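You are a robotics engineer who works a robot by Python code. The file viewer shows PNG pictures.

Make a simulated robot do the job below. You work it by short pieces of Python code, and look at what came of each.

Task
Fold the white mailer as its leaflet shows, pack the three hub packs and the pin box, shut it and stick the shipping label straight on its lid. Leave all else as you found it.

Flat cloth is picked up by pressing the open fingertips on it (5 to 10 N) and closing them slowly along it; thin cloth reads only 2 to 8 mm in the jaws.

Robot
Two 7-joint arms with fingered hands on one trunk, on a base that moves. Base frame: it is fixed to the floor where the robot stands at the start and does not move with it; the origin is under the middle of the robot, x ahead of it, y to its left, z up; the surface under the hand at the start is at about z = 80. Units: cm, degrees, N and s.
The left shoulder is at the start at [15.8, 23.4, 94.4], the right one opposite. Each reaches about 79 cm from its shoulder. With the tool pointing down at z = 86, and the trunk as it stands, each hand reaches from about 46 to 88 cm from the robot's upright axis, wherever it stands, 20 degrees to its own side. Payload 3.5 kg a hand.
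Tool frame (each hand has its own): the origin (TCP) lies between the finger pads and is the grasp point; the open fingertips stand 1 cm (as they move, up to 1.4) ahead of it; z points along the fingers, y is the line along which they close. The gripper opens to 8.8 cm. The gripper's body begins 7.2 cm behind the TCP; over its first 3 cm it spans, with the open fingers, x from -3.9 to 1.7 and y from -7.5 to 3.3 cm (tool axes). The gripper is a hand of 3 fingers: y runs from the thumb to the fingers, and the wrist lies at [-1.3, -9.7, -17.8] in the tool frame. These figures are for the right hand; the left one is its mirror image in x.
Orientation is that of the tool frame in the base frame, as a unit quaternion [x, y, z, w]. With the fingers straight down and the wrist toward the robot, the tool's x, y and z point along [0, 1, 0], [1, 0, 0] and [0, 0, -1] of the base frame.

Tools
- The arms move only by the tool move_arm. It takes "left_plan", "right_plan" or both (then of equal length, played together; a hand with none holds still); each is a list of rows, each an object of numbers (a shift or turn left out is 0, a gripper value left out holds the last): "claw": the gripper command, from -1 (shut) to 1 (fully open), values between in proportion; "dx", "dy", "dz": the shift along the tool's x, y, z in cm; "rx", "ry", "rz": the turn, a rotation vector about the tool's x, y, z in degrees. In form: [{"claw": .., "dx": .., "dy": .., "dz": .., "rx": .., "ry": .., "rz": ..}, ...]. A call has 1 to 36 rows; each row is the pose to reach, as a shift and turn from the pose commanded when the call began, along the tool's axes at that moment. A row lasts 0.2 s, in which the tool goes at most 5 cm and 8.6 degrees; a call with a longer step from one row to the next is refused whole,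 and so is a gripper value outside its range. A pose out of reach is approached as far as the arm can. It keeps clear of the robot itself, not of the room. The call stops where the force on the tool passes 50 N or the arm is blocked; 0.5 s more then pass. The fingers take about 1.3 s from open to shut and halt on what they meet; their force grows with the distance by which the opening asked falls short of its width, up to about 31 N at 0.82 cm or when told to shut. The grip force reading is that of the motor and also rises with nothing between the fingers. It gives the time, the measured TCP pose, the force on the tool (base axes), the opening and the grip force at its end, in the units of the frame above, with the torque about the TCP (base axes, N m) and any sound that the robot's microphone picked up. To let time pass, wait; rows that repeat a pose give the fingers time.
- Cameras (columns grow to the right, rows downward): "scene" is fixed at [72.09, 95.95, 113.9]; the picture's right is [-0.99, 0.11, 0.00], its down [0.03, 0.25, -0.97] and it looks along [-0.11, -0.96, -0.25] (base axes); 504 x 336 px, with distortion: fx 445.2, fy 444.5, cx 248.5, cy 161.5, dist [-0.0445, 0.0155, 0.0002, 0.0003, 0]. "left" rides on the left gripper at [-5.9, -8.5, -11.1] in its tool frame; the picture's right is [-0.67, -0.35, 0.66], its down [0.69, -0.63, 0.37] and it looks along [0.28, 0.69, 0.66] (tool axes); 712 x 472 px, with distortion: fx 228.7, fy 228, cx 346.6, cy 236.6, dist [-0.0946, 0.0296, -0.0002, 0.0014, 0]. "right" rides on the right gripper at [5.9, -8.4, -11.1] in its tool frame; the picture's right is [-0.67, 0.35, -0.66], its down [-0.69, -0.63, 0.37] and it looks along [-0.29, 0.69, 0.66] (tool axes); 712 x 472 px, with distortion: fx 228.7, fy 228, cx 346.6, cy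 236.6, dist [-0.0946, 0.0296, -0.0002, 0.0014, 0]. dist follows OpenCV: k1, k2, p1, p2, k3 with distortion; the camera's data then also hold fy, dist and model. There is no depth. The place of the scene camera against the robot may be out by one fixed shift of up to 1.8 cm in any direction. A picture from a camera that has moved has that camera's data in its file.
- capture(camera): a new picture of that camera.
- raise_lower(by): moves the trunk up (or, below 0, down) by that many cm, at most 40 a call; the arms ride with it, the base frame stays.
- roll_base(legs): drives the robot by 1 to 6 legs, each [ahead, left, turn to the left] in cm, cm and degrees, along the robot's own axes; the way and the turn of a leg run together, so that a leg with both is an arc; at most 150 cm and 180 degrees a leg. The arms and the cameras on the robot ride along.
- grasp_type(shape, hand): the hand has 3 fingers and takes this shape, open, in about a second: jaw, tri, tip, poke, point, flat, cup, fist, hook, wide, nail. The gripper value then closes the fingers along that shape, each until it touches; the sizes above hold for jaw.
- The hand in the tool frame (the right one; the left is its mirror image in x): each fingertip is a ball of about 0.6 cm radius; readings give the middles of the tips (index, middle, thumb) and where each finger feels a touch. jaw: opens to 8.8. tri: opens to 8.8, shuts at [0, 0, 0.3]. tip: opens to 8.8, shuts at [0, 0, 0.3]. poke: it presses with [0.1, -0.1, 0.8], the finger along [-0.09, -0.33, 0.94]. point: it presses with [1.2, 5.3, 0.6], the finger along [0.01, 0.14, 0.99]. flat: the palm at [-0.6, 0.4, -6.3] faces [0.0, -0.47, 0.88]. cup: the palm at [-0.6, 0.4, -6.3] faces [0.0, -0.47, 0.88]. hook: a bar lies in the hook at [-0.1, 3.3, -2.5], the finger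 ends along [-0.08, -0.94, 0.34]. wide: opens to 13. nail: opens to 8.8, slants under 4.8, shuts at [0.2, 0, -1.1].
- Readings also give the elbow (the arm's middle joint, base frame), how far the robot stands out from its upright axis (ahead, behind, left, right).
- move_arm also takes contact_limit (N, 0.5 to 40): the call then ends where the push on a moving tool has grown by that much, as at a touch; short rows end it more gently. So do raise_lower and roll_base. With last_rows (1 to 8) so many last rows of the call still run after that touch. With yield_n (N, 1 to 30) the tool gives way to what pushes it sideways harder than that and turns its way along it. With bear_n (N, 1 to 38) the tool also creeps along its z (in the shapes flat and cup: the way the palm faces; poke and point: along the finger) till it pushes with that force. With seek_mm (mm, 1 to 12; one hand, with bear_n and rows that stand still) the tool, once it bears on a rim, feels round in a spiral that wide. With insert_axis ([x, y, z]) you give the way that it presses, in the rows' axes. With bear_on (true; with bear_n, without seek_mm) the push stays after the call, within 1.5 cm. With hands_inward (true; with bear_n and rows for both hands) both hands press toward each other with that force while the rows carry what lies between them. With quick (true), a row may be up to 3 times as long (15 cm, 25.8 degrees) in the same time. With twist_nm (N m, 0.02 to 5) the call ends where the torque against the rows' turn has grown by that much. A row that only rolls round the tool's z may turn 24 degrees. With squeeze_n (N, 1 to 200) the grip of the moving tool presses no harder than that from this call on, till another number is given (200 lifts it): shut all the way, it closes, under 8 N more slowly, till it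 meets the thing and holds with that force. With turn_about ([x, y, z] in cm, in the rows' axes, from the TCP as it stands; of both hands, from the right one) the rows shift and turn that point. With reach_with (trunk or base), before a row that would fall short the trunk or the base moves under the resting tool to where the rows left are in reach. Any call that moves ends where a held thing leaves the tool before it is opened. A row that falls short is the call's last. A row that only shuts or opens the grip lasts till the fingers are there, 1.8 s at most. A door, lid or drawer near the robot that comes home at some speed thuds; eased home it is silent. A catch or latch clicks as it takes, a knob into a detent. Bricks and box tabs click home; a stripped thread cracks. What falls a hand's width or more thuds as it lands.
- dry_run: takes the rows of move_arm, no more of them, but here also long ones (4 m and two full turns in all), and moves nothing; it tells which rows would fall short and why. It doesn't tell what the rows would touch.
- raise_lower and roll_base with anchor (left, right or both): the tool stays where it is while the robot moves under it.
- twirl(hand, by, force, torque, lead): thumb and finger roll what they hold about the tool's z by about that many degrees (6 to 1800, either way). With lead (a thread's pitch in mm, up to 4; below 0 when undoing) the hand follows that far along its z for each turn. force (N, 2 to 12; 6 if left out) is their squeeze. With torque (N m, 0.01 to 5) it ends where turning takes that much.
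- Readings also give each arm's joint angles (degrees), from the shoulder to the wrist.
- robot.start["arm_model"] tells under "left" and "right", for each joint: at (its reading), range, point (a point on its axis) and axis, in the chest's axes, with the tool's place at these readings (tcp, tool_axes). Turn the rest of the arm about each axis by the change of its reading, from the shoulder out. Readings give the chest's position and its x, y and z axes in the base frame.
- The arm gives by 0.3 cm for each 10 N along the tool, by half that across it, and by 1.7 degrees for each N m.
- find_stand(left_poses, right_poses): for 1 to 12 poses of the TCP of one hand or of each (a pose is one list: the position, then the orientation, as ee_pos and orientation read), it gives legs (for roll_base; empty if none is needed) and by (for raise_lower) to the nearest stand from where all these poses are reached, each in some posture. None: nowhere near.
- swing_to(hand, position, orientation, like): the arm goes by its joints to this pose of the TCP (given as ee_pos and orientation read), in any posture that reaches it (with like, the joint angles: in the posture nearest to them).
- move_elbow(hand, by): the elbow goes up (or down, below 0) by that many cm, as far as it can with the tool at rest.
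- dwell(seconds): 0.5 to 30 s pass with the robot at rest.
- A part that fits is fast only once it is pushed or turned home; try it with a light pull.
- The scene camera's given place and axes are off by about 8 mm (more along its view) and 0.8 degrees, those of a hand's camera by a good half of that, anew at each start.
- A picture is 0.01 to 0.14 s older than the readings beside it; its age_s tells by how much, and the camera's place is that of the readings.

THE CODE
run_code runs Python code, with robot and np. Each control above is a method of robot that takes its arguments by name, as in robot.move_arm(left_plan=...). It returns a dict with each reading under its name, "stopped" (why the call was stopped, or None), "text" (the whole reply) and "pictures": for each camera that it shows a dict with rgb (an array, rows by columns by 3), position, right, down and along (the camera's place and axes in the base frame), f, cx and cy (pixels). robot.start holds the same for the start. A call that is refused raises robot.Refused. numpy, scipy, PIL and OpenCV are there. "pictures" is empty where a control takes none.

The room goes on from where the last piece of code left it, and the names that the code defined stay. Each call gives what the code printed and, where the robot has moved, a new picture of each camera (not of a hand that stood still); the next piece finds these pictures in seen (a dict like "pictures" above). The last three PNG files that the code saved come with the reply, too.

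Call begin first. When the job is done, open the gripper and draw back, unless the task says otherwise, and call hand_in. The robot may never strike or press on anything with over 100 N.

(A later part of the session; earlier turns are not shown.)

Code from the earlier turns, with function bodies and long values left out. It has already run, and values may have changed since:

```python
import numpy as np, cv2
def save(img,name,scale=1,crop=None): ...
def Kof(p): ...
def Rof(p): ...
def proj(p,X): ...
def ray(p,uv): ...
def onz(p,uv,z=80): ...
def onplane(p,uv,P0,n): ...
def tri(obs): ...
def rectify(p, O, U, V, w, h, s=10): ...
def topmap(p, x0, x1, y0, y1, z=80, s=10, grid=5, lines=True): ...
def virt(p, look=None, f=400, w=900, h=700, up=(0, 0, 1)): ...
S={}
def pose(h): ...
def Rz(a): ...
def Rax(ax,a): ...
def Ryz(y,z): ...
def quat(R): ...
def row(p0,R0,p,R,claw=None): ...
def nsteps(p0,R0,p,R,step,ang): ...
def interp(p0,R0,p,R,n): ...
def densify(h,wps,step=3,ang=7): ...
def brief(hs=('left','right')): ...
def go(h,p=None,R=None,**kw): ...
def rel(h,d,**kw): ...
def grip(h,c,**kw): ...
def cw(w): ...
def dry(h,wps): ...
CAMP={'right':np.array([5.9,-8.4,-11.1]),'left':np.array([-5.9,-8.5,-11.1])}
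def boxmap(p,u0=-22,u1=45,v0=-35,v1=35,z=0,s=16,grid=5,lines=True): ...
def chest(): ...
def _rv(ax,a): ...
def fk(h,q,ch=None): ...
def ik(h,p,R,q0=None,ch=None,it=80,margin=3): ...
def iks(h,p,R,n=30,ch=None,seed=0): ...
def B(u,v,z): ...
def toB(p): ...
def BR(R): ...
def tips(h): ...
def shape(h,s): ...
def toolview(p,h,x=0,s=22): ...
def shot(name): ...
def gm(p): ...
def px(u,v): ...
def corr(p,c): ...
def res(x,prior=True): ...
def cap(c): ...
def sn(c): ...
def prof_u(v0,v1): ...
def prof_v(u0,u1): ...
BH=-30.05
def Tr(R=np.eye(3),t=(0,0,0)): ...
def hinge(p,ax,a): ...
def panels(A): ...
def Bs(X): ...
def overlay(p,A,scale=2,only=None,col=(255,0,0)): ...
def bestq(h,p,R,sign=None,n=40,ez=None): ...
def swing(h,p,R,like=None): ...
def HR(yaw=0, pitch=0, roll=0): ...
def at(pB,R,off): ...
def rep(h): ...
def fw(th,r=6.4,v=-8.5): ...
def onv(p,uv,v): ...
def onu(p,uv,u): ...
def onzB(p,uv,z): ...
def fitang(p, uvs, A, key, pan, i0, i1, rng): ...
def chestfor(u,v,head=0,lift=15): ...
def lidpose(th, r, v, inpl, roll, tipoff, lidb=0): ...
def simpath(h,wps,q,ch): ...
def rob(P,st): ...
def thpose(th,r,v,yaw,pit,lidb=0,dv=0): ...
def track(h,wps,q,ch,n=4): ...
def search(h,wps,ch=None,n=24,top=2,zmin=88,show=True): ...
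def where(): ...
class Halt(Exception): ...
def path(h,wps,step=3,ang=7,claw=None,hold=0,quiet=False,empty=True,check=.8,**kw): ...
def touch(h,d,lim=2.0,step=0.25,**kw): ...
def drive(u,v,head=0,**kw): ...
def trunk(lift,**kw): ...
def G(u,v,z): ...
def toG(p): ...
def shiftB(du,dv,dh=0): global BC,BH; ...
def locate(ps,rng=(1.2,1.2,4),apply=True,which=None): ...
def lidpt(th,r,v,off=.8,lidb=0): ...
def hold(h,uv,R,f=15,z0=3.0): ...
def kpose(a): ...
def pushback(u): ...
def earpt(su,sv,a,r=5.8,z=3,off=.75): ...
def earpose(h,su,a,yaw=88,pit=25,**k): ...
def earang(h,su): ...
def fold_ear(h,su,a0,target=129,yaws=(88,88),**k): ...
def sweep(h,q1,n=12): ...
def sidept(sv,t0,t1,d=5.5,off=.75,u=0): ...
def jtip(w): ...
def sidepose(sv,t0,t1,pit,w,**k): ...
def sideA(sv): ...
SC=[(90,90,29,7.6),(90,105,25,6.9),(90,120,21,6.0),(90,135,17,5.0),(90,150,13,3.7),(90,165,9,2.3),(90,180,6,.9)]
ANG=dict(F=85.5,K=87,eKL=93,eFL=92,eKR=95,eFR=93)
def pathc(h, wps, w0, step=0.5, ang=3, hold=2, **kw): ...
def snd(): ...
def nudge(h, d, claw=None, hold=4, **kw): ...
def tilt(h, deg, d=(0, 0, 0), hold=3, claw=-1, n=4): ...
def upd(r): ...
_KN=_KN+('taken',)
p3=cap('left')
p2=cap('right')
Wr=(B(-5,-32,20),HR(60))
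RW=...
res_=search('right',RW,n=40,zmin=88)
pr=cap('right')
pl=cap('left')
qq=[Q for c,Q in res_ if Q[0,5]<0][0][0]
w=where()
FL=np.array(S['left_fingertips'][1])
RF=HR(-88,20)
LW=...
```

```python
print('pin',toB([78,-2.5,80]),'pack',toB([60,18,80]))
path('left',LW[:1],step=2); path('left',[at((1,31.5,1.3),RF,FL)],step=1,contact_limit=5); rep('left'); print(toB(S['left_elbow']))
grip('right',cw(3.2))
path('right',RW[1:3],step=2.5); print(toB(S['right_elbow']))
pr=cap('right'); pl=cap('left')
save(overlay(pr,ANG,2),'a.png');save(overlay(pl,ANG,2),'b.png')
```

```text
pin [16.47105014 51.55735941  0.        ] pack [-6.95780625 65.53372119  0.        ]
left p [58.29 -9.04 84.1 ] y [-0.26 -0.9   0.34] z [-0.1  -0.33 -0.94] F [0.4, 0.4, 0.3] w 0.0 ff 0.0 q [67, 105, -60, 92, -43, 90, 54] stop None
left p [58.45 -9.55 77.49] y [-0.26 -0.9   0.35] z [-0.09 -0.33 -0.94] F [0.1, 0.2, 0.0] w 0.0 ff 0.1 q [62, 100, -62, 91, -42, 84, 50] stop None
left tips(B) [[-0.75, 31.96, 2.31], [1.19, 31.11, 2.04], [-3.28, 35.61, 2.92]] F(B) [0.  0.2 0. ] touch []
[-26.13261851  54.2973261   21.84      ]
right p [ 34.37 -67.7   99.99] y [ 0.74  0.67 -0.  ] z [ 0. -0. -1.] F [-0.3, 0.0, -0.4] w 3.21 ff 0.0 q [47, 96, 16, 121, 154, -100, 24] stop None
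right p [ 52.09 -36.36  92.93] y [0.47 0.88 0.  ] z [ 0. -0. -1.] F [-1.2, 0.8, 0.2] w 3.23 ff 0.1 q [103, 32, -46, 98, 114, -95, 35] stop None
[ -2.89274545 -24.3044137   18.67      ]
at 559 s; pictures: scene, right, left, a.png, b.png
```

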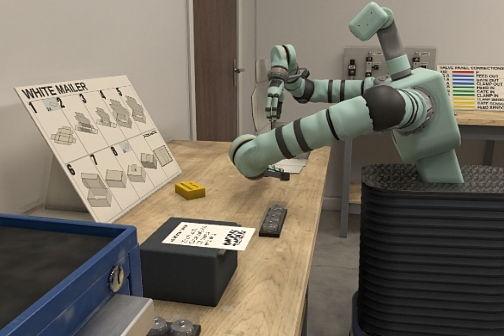

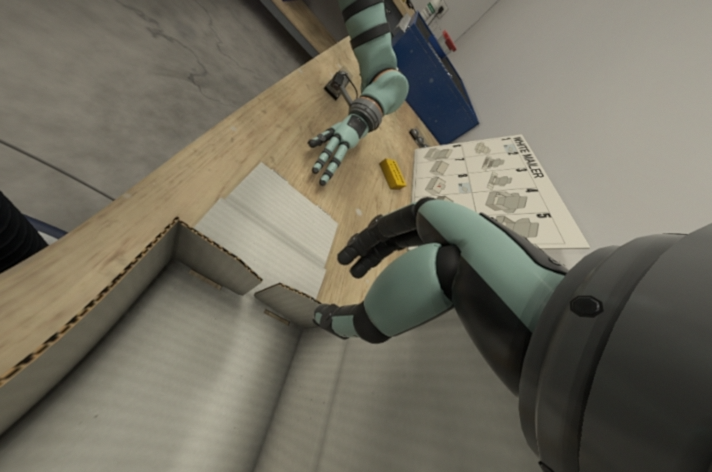

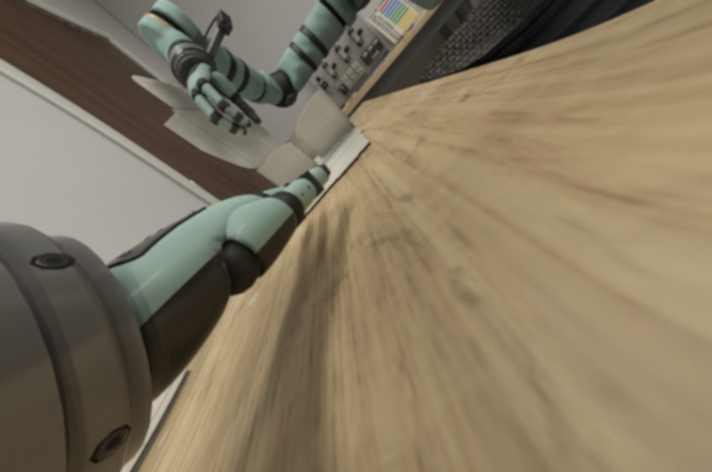

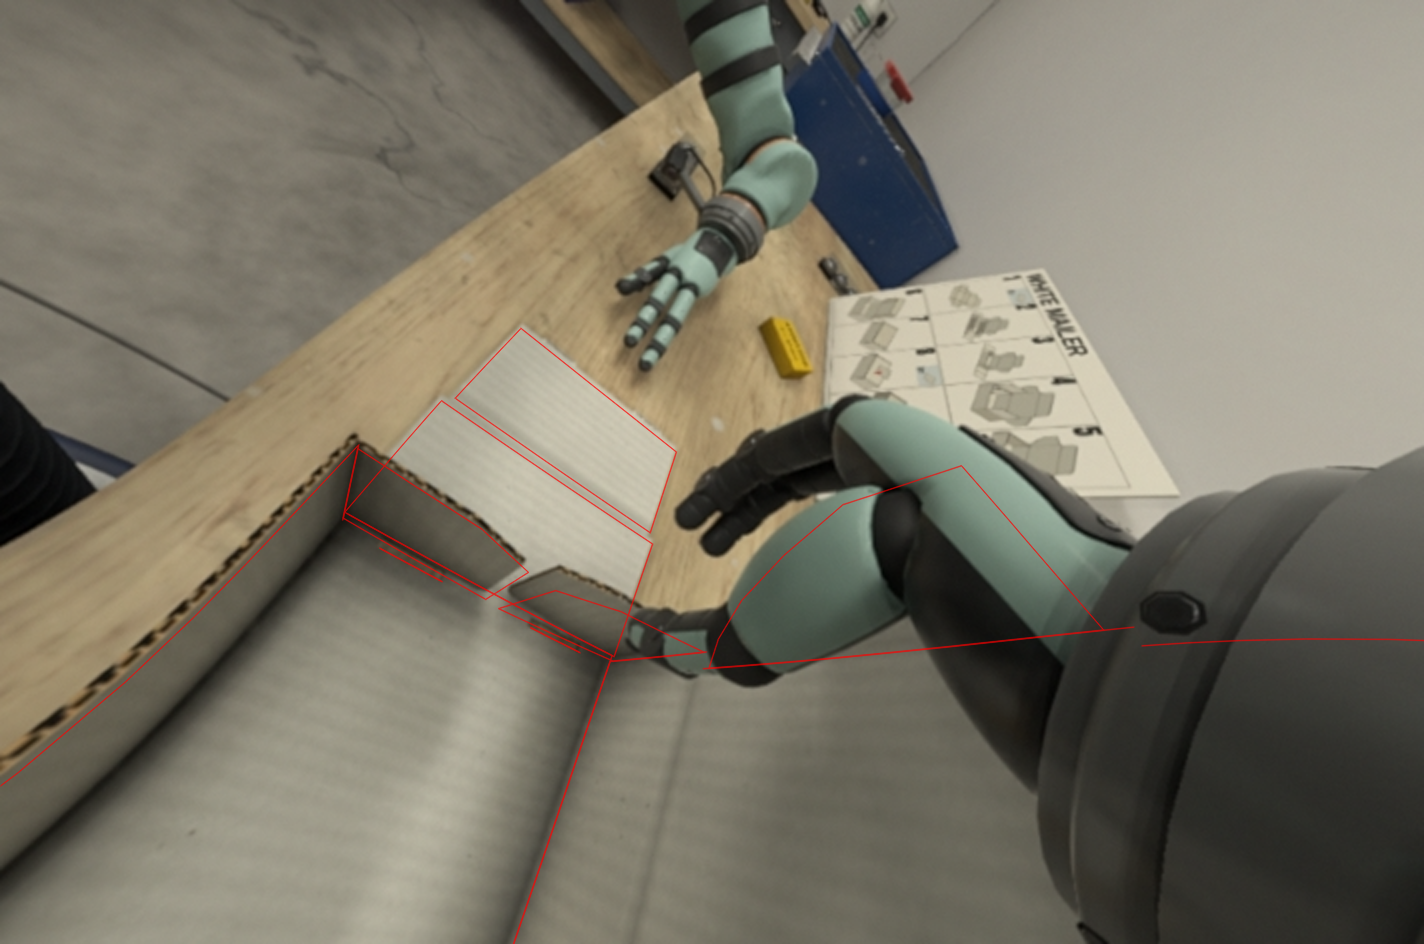

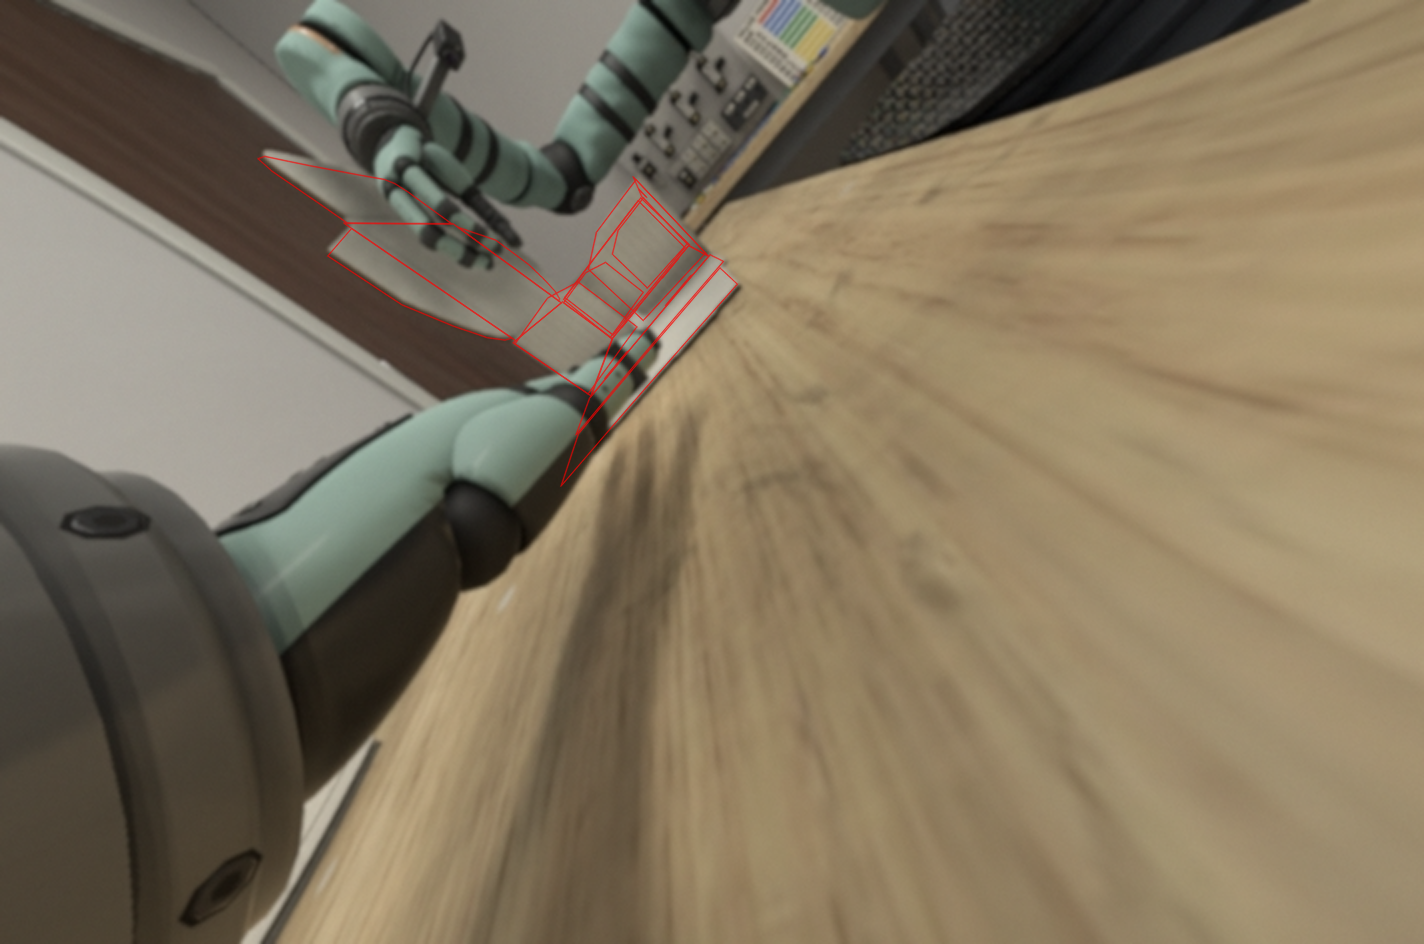

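```python
touch('left',[0,0,-1.0],3); rep('left'); print(toB(pose('left')[0]+pose('left')[1]@CAMP['left']))
go('right',B(2.5,11.7,5.4),HR(82),step=1,contact_limit=4); print(toB(S['right_elbow']))
grip('right',-1,squeeze_n=16); rep('right')
p0,R0=pose('right')
go('right',p0+Rz(BH)@np.array([0,-.7,2.4]),Rz(BH)@Rax([1,0,0],5)@Rz(-BH)@R0,step=.4,hold=2,empty=False); rep('right')
pl=cap('left'); save(pl['rgb'],'a.png',4,(200,40,460,300))
```

```text
left p [58.33 -9.42 76.57] y [-0.26 -0.9   0.35] z [-0.09 -0.33 -0.94] F [-0.1, 0.7, 0.4] w 0.0 ff 0.1 q [61, 99, -63, 91, -41, 82, 49] stop None
left tips(B) [[-0.9, 32.04, 1.39], [1.04, 31.19, 1.12], [-3.44, 35.69, 2.0]] F(B) [-0.3  0.6  0.4] touch []
[-6.43591421 50.53324228  4.03256245]
right p [ 52.49 -35.94  85.54] y [0.43 0.9  0.  ] z [-0.  0. -1.] F [0.1, 0.4, 0.9] w 3.23 ff 0.1 q [94, 30, -49, 99, 105, -90, 28] stop None
[ -3.60933431 -24.16803039  13.17      ]
right p [ 52.52 -35.97  85.49] y [0.43 0.9  0.  ] z [-0.  0. -1.] F [-0.1, 0.2, -0.7] w 0.01 ff 16.1 q [94, 30, -49, 99, 105, -90, 28] stop None
right tips(B) [[2.04, 12.44, 5.23], [3.54, 12.48, 5.19], [2.38, 11.42, 5.23]] F(B) [-0.2  0.2 -0.7] touch ['right_touch: [[0.58, 0.18, 0.38], [-1.04, 0.3, 0.28], [-0.05, -0.08, 0.29]]']
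right p [ 52.15 -36.67  87.83] y [0.43 0.9  0.09] z [ 0.03  0.08 -1.  ] F [0.7, 0.3, -1.2] w 0.01 ff 16.6 q [93, 32, -45, 102, 106, -88, 27] stop None
right tips(B) [[1.9, 11.66, 7.61], [3.35, 11.53, 7.5], [2.24, 10.67, 7.53]] F(B) [ 0.6  0.5 -1.2] touch ['right_touch: [[0.57, 0.14, 0.22], [-0.93, 0.36, 0.29], [0.02, -0.06, 0.25]]']
at 568 s; pictures: scene, right, left, a.png
```

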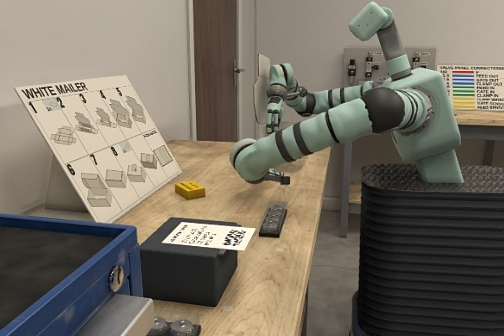

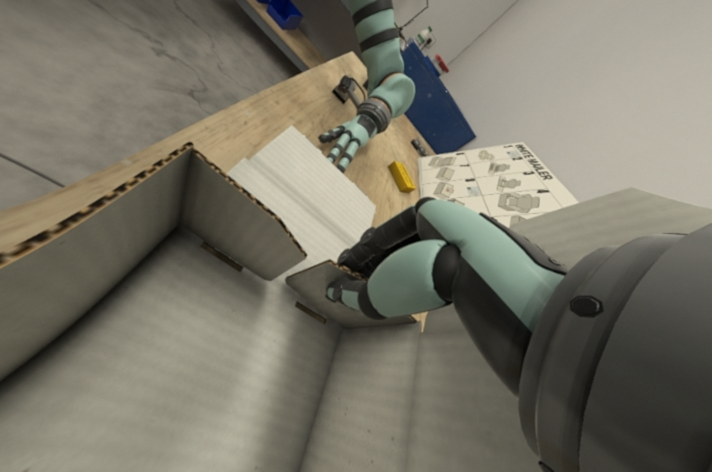

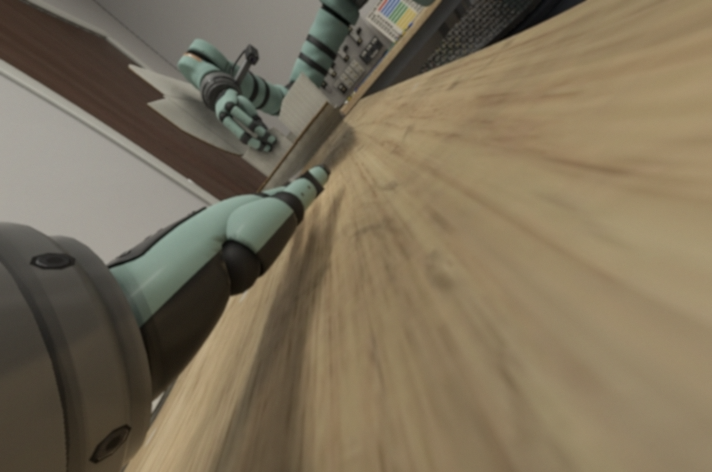

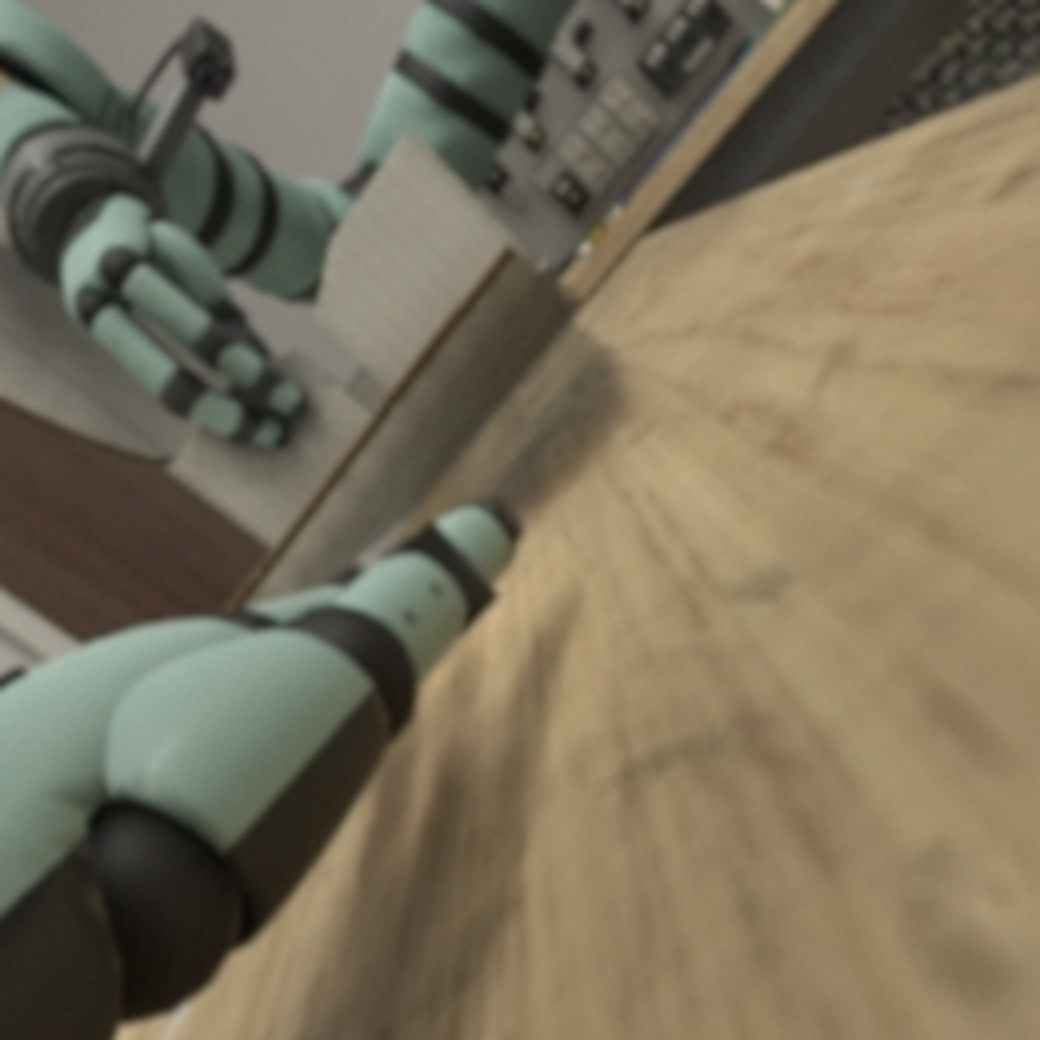

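```python
p1_,R1_=pose('left')
go('left',p1_+Rz(BH)@np.array([0,-6,0.05]),R1_,step=.8,contact_limit=4); rep('left')
go('right',p0+[0,0,-.1],R0,step=.4,hold=2,empty=False); rep('right'); rep('left')
grip('right',cw(3),squeeze_n=200)
path('right',[(B(2.4,11.7,12),HR(82)),(B(0,-4.5,12.5),HR(80))],step=1.5)
pr=cap('right'); save(overlay(pr,{**ANG,'sL':10},2),'a.png')
```

```text
left p [ 56.53 -15.09  76.49] y [-0.26 -0.9   0.35] z [-0.09 -0.33 -0.94] F [-0.2, 0.6, 0.5] w 0.0 ff 0.0 q [62, 98, -61, 101, -40, 70, 61] stop None
left tips(B) [[-0.87, 26.09, 1.31], [1.07, 25.24, 1.04], [-3.41, 29.74, 1.92]] F(B) [-0.4  0.5  0.5] touch []
right p [ 52.75 -36.    85.47] y [0.43 0.9  0.  ] z [ 0. -0. -1.] F [-1.2, 0.0, 0.6] w 0.01 ff 16.1 q [94, 30, -48, 99, 105, -90, 28] stop None
right tips(B) [[2.01, 12.37, 5.19], [3.86, 12.33, 5.15], [2.56, 11.44, 5.17]] F(B) [-1.1 -0.4  0.6] touch ['right_touch: [[0.81, 0.05, 0.35], [-0.99, 0.32, 0.29], [0.06, -0.19, 0.29]]']
left tips(B) [[-0.89, 26.11, 1.3], [1.05, 25.26, 1.03], [-3.42, 29.76, 1.91]] F(B) [ 0.   0.  -1.6] touch ['left_touch: [-, [0.92, 7.2, -4.43], -]']
right p [ 52.78 -36.01  85.44] y [0.43 0.9  0.  ] z [ 0.  0. -1.] F [0.0, -0.1, 0.0] w 2.96 ff 0.0 q [94, 30, -48, 99, 105, -90, 28] stop None
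right p [ 45.06 -50.91  92.79] y [0.47 0.88 0.  ] z [ 0.  0. -1.] F [1.0, 0.3, 0.5] w 2.96 ff 0.0 q [89, 59, -34, 118, 129, -97, 29] stop None
at 579 s; pictures: scene, right, left, a.png
```

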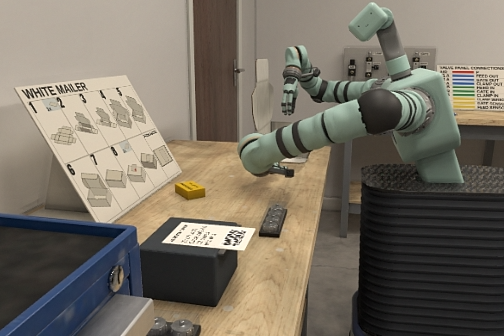

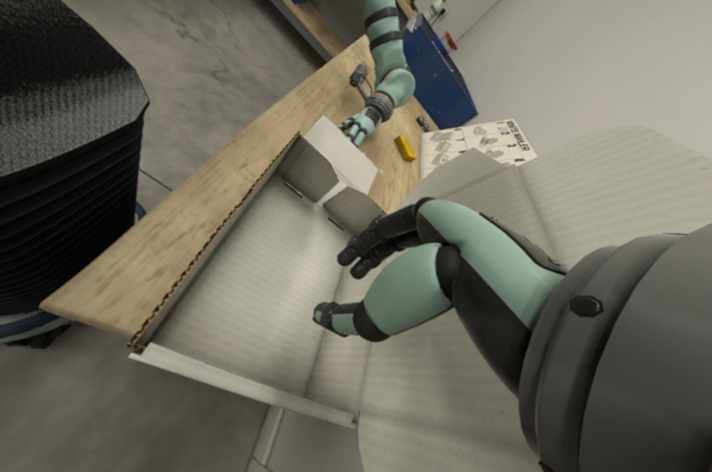

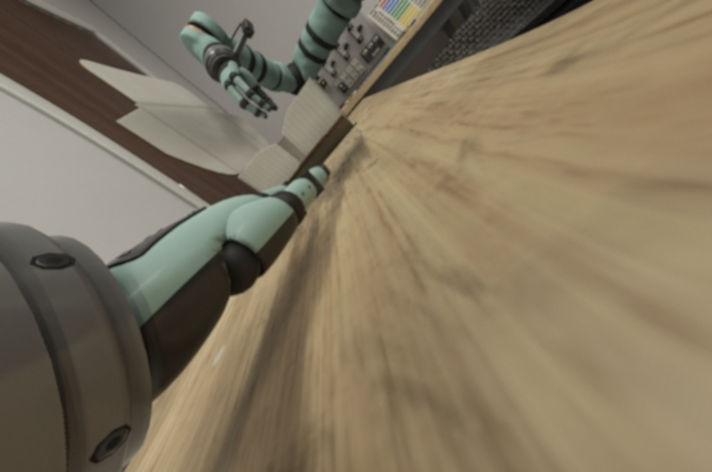

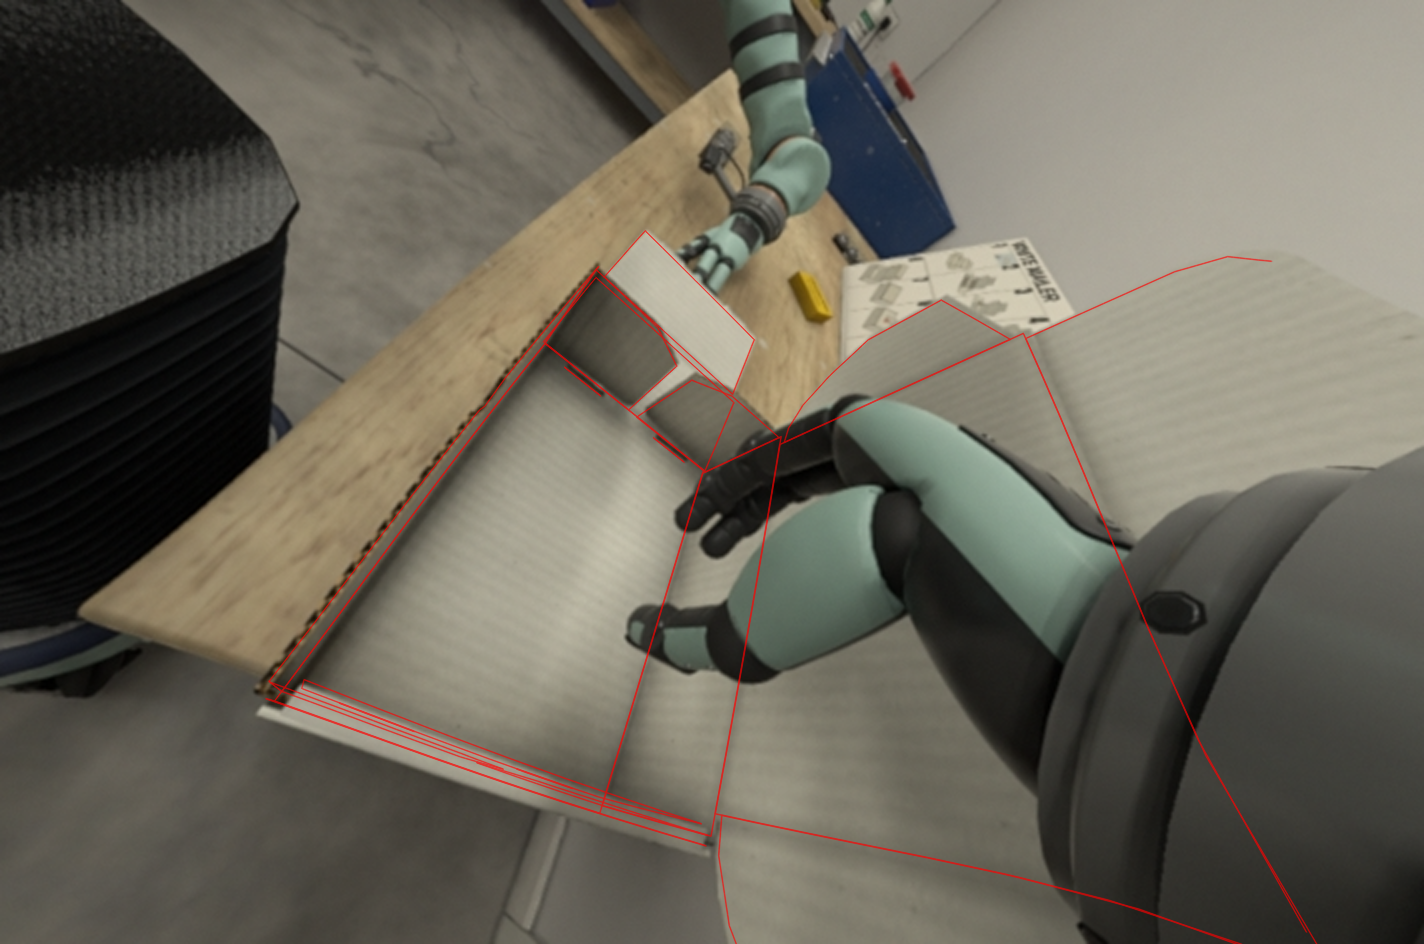

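```python
hold('right',(0,-4.5),HR(80),18); print(toB(S['right_elbow']))
FL=np.array(S['left_fingertips'][1])
LU=[at(sidept(1,a,b,u=1),HR(-88,pt),FL) for a,b,pt in[(8,10,22),(15,18,25),(30,22,28),(45,25,30),(60,25,30),(75,25,30),(88,25,28)]]
path('left',LU[:4],step=.6,ang=3,hold=2,quiet=True); rep('left'); rep('right')
path('left',LU[4:],step=.6,ang=3,hold=2,quiet=True); rep('left'); rep('right')
pr=cap('right'); save(overlay(pr,{**ANG,'sL':88,'rL':25},1.6),'a.png')
path('left',LU[5:2:-1]+[at((1,26,12),HR(-88,30),FL)],step=1,ang=4,hold=2,quiet=True); rep('left')
pr=cap('right'); save(overlay(pr,{**ANG,'sL':55,'rL':5},1.6),'b.png')
```

```text
right p [ 45.09 -50.64  82.75] y [ 0.47  0.88 -0.  ] z [-0. -0. -1.] F [0.5, 0.9, -0.4] w 2.96 ff 0.0 q [74, 55, -36, 122, 113, -91, 23] stop None
right tips(B) [[-0.28, -2.38, 0.97], [1.06, -2.64, 0.91], [-0.45, -5.47, 0.95]] F(B) [ 0.6  1.7 18.3] touch ['right_touch: [[0.86, 1.9, 0.9], [-0.78, 1.6, 0.82], [0.41, -1.49, 0.85]]']
[-10.506149   -39.28923891   8.77      ]
left tips(B) [[-0.91, 20.73, 11.89], [1.01, 19.78, 11.97], [-3.45, 24.43, 11.88]] F(B) [-0.8  1.5 -0.5] touch ['left_touch: [-, [0.49, 9.5, -1.56], -]']
right tips(B) [[-0.37, -2.32, 0.82], [1.02, -2.65, 0.84], [-0.33, -5.72, 0.94]] F(B) [ 0.5  0.9 18.4] touch ['right_touch: [[0.81, 1.89, 0.8], [-0.75, 1.73, 0.87], [0.27, -1.85, 0.92]]']
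left tips(B) [[-0.83, 11.28, 14.58], [1.09, 10.33, 14.66], [-3.37, 14.98, 14.65]] F(B) [-1.   1.6  0.7] touch ['left_touch: [-, [0.73, 9.54, -1.5], -]']
right tips(B) [[-0.38, -2.33, 0.82], [1.09, -2.55, 0.84], [-0.4, -5.74, 1.05]] F(B) [ 0.3  0.9 18.5] touch ['right_touch: [[0.79, 1.88, 1.02], [-0.81, 1.68, 0.91], [0.33, -1.77, 0.91]]']
left tips(B) [[-0.83, 26.82, 12.92], [1.06, 25.98, 12.84], [-3.37, 30.52, 12.92]] F(B) [ 0.2 -0.5  0.4] touch []
at 601 s; pictures: scene, right, left, a.png, b.png
```

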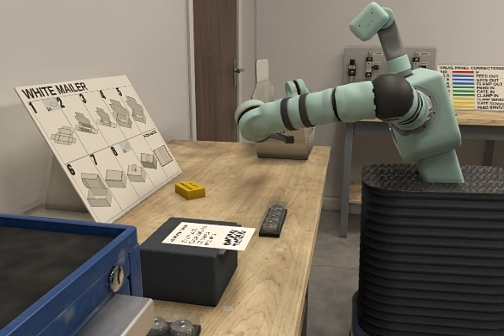

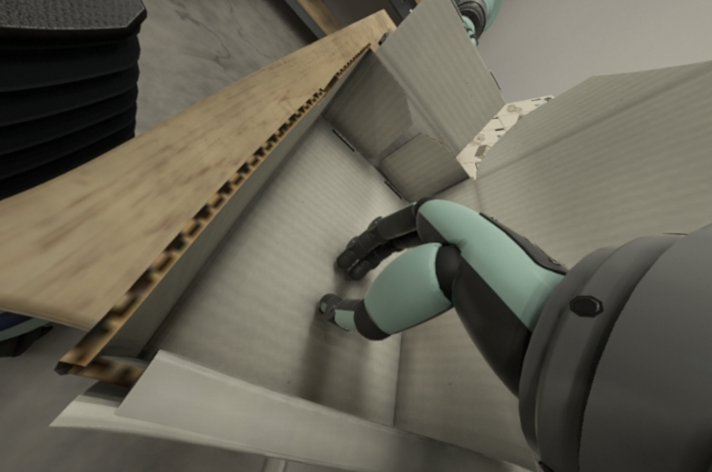

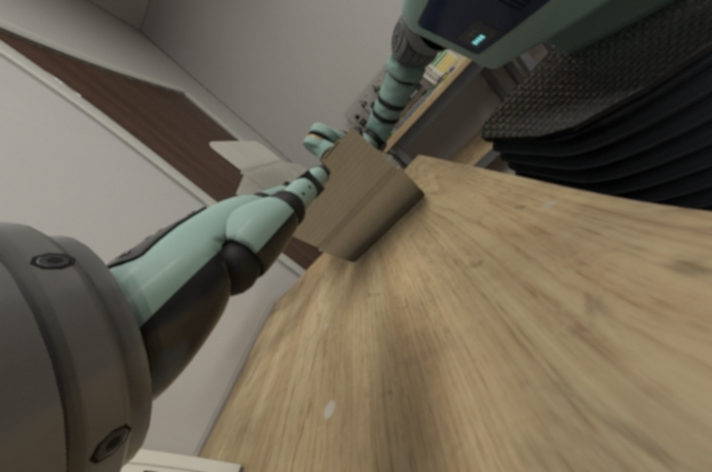

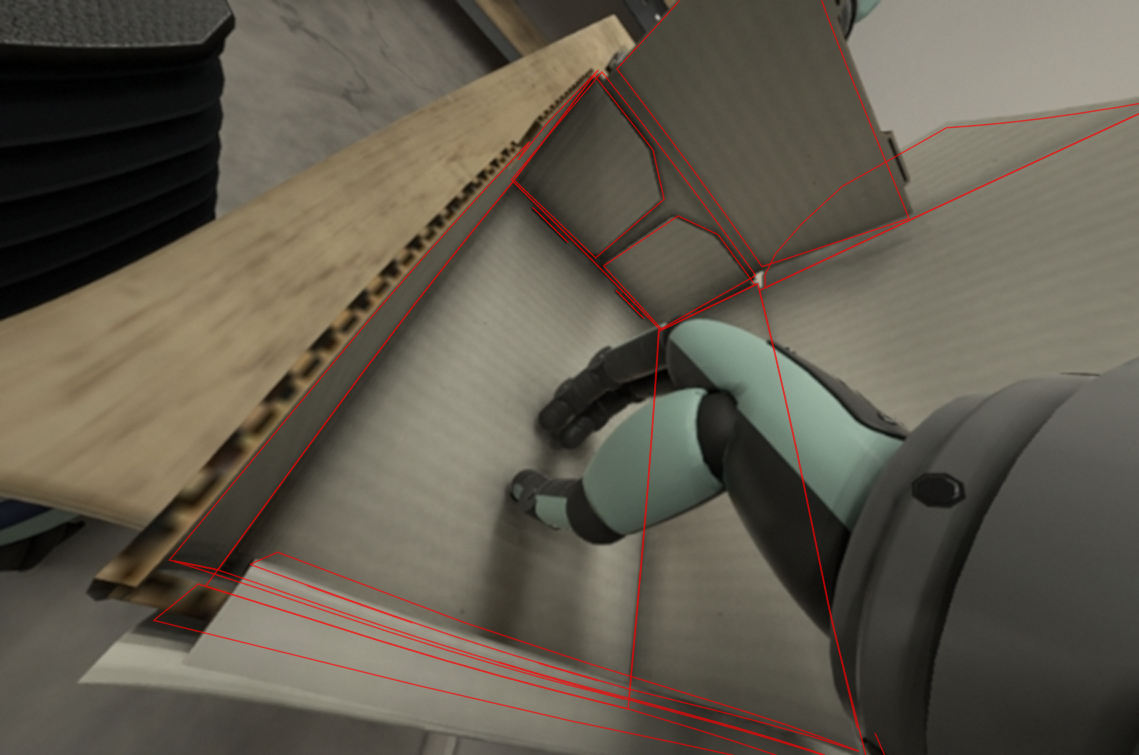

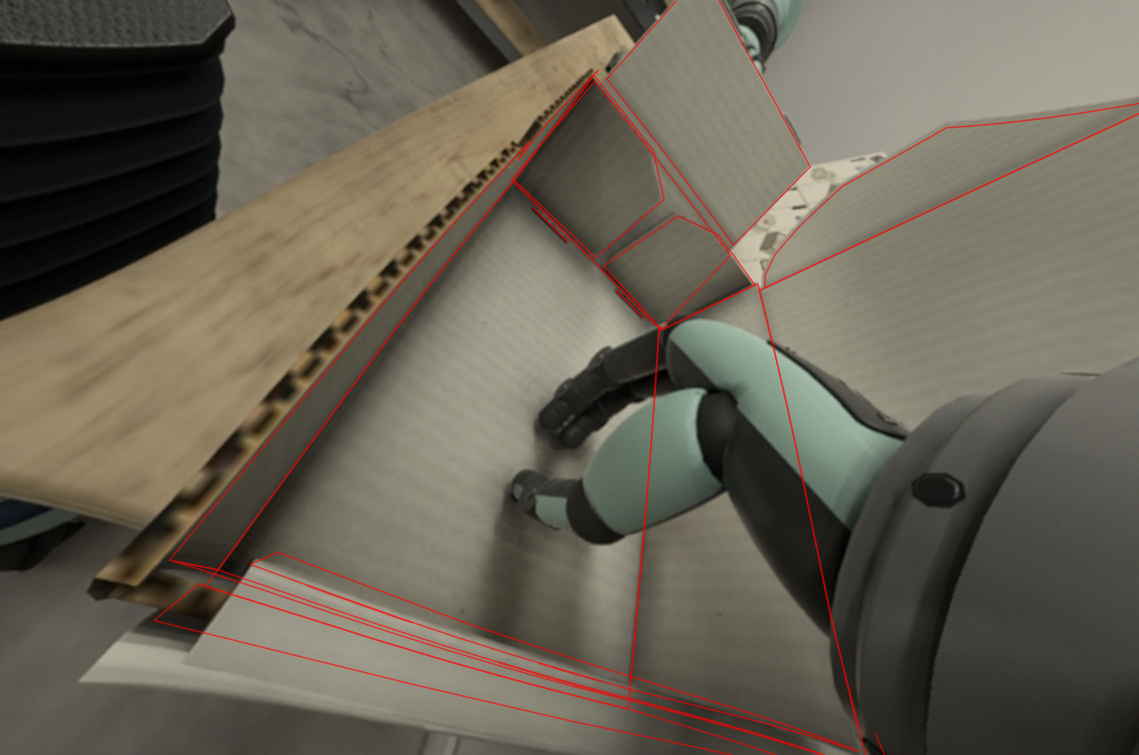

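```python
shape('left','jaw'); grip('left',cw(7.6))
AL=sideA(1)
W_=[at((0,23,11),HR(-90,40),jtip(7.6))]+AL[4:]
print(dry('left',W_+[sidepose(1,*a) for a in SC]))
path('left',W_[:1],step=1.5)
path('left',AL[4:7],step=.6,ang=3,hold=2,quiet=True); rep('left')
path('left',AL[7:],step=.5,ang=3,hold=2,quiet=True); rep('left');rep('right')
p1=cap('right')
pathc('left',[(*sidepose(1,*a),a[3]) for a in SC[1:3]],7.6); rep('left');rep('right')
p2=cap('right')
save(overlay(p1,{**ANG,'sL':90,'rL':90},1.6),'a.png');save(overlay(p2,{**ANG,'sL':90,'rL':120},1.6),'b.png')
```

```text
left p [ 56.54 -15.25  87.05] y [-0.24 -0.84  0.49] z [-0.13 -0.47 -0.87] F [-0.3, 0.3, -0.8] w 7.6 ff 0.0 q [63, 104, -53, 100, -32, 82, 60] stop None
every row is in reach
left fingertips at the last pose, as now bent (base frame): [[48.1, -39.7, 82.8], [49.4, -40.1, 82.8], [51.3, -31.4, 81.8]]
left p [ 54.64 -21.28  88.41] y [-0.23 -0.73  0.64] z [-0.2  -0.61 -0.77] F [-1.1, 0.4, -0.2] w 7.64 ff 0.1 q [63, 98, -51, 105, -23, 75, 61] stop None
left tips(B) [[-0.59, 10.12, 13.96], [0.87, 10.11, 14.0], [-0.03, 17.01, 8.42]] F(B) [-0.5  2.1  0.3] touch ['left_touch: [[-0.94, 4.97, 0.79], [0.55, 4.5, 1.01], -]']
left tips(B) [[-0.65, 5.63, 9.06], [0.85, 5.66, 9.09], [-0.13, 13.35, 4.74]] F(B) [1.  1.7 1.4] touch ['left_touch: [[-0.51, 4.25, 0.76], [0.96, 4.39, 0.85], -]']
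right tips(B) [[-0.13, -2.21, 1.01], [1.24, -2.37, 0.9], [-0.31, -5.89, 1.12]] F(B) [-0.3  1.9 17.8] touch ['right_touch: [[0.78, 1.97, 0.93], [-0.82, 1.85, 0.95], [0.31, -2.02, 0.91]]']
left tips(B) [[-0.24, 6.35, 5.84], [1.11, 6.32, 5.99], [0.24, 12.3, 3.74]] F(B) [0.2 0.2 1.3] touch ['left_touch: [[-0.45, 2.83, 0.66], [0.9, 2.87, 0.71], [0.03, -2.51, 0.44]]']
right tips(B) [[-0.13, -2.21, 1.01], [1.24, -2.37, 0.9], [-0.31, -5.89, 1.12]] F(B) [ 0.5  2.1 18.9] touch ['right_touch: [[0.79, 1.87, 0.85], [-0.81, 1.81, 0.99], [0.26, -2.03, 0.86]]']
at 614 s; pictures: scene, left, a.png, b.png
```

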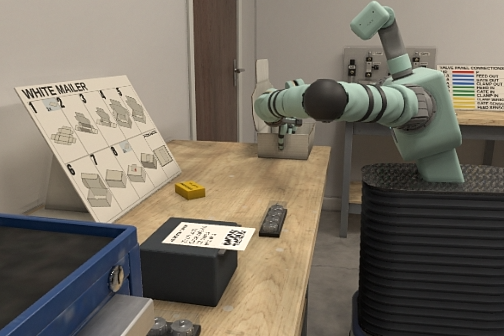

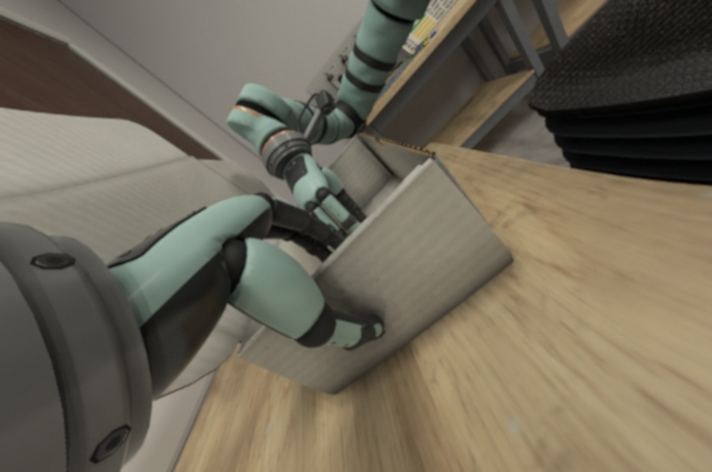

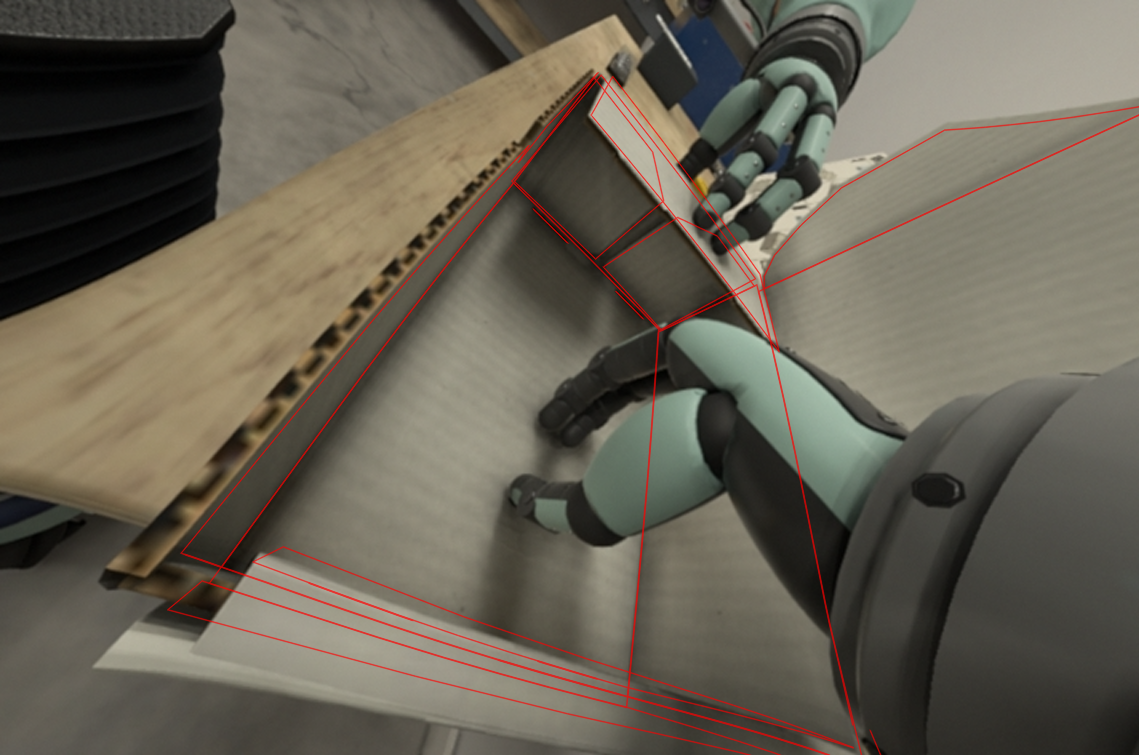

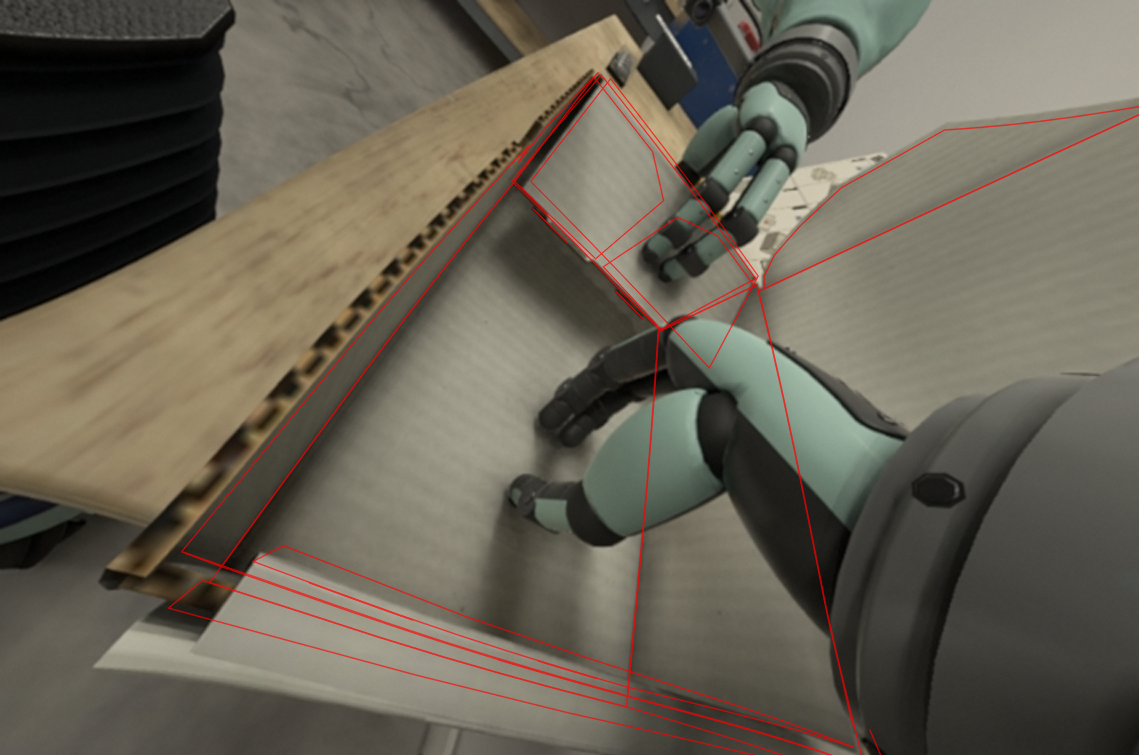

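```python
def pp(s,z,pit,w): return (B(0,s,z),HR(-90,pit),w)
pathc('left',[(*sidepose(1,90,135,15,5.0,d=5.8),5.0),pp(10.1,3.1,7,3.9),pp(10.55,2.9,5,3.0)],6.0); rep('left'); print(S['left_width'],S['left_finger_force'])
pathc('left',[pp(10.95,2.95,8,2.0),pp(11.25,3.0,11,1.0),pp(11.4,3.0,12,0.0)],3.0,step=.15,hold=4); rep('left'); print(S['left_width'],S['left_finger_force'])
p2=cap('right'); save(p2['rgb'],'c.png',5,(280,20,520,240))
```

```text
left tips(B) [[-0.5, 8.59, 2.84], [0.97, 8.59, 2.98], [-0.01, 12.3, 2.69]] F(B) [0.2 1.9 2.8] touch ['left_touch: [[-0.49, 1.58, 0.4], [1.04, 1.52, 0.44], [0.04, -1.29, 0.22]]']
2.91 2.5
left tips(B) [[-0.53, 10.5, 2.78], [0.89, 10.35, 2.97], [-0.03, 12.02, 2.66]] F(B) [-0.9  1.8 -0.3] touch ['left_touch: [[-0.56, 0.63, 0.11], [0.99, 0.68, 0.04], [0.01, -0.29, 0.06]]']
1.16 31.0
at 620 s; pictures: scene, left, c.png
```

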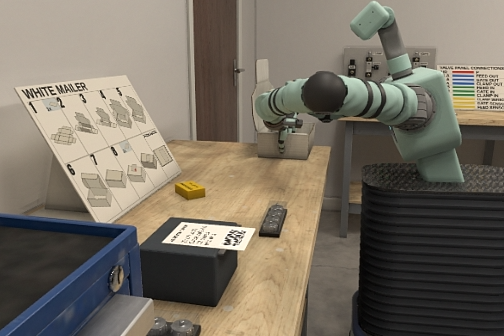

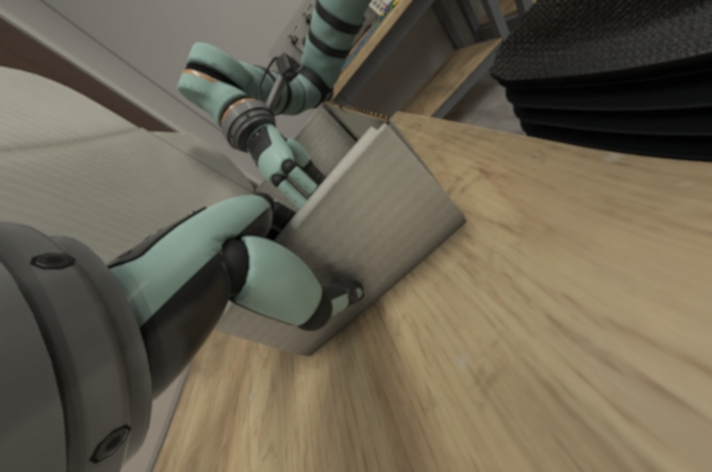

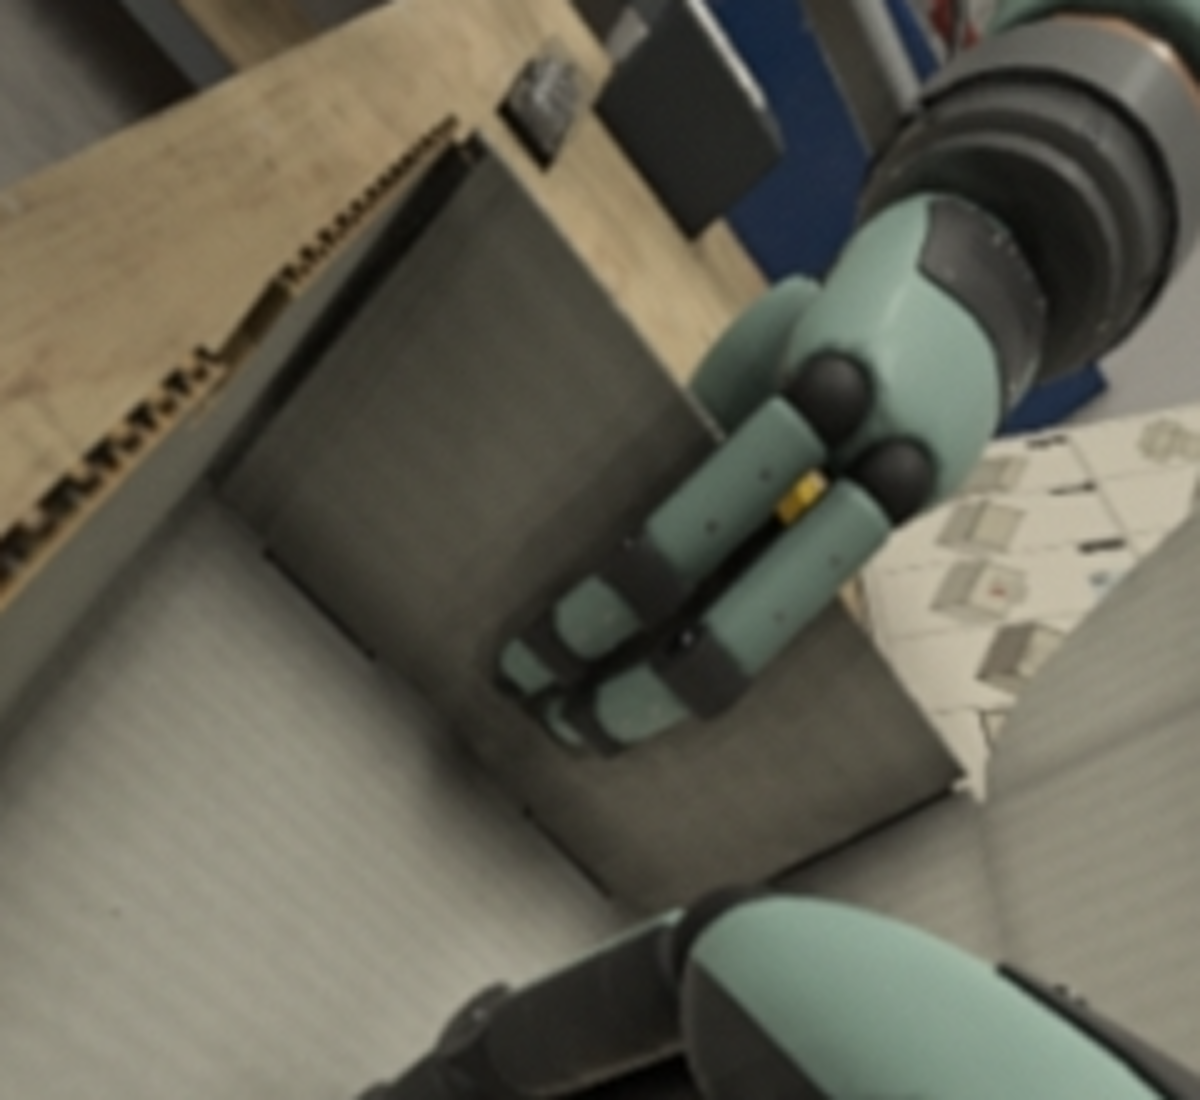

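```python
tilt('left',-4,(0,0,-.1))
for w in(1.8,3,4.5):
    r=upd(robot.move_arm(left_plan=[dict(claw=cw(w))]*4)); rep('left')
p2=cap('right'); save(p2['rgb'],'c.png',5,(280,20,520,240))
```

```text
left tips(B) [[-0.22, 10.47, 2.7], [0.76, 10.49, 2.84], [-0.11, 12.01, 2.62]] F(B) [-4.   2.7  1.6] touch ['left_touch: [[-0.14, 0.68, 0.06], [0.83, 0.74, -0.02], [0.03, -0.28, 0.07]]']
   pitch 8.1 w 1.23 ff 31.2 [] None
  !! heard: click, click
left tips(B) [[-0.48, 10.11, 2.61], [0.95, 9.83, 2.66], [-0.09, 12.38, 2.43]] F(B) [-0.5  0.  -0.1] touch ['left_touch: [[-0.48, 0.68, 0.06], -, [-0.19, -0.42, 0.26]]', 'heard: click, click']
left tips(B) [[-0.51, 9.27, 2.63], [0.89, 9.3, 2.59], [0.1, 13.54, 2.03]] F(B) [-0.4 -0.3  0.2] touch []
left tips(B) [[-0.47, 8.59, 2.72], [0.86, 8.52, 2.76], [0.05, 14.27, 1.93]] F(B) [-0.4 -0.6  0.1] touch []
at 627 s; pictures: scene, left, c.png
```

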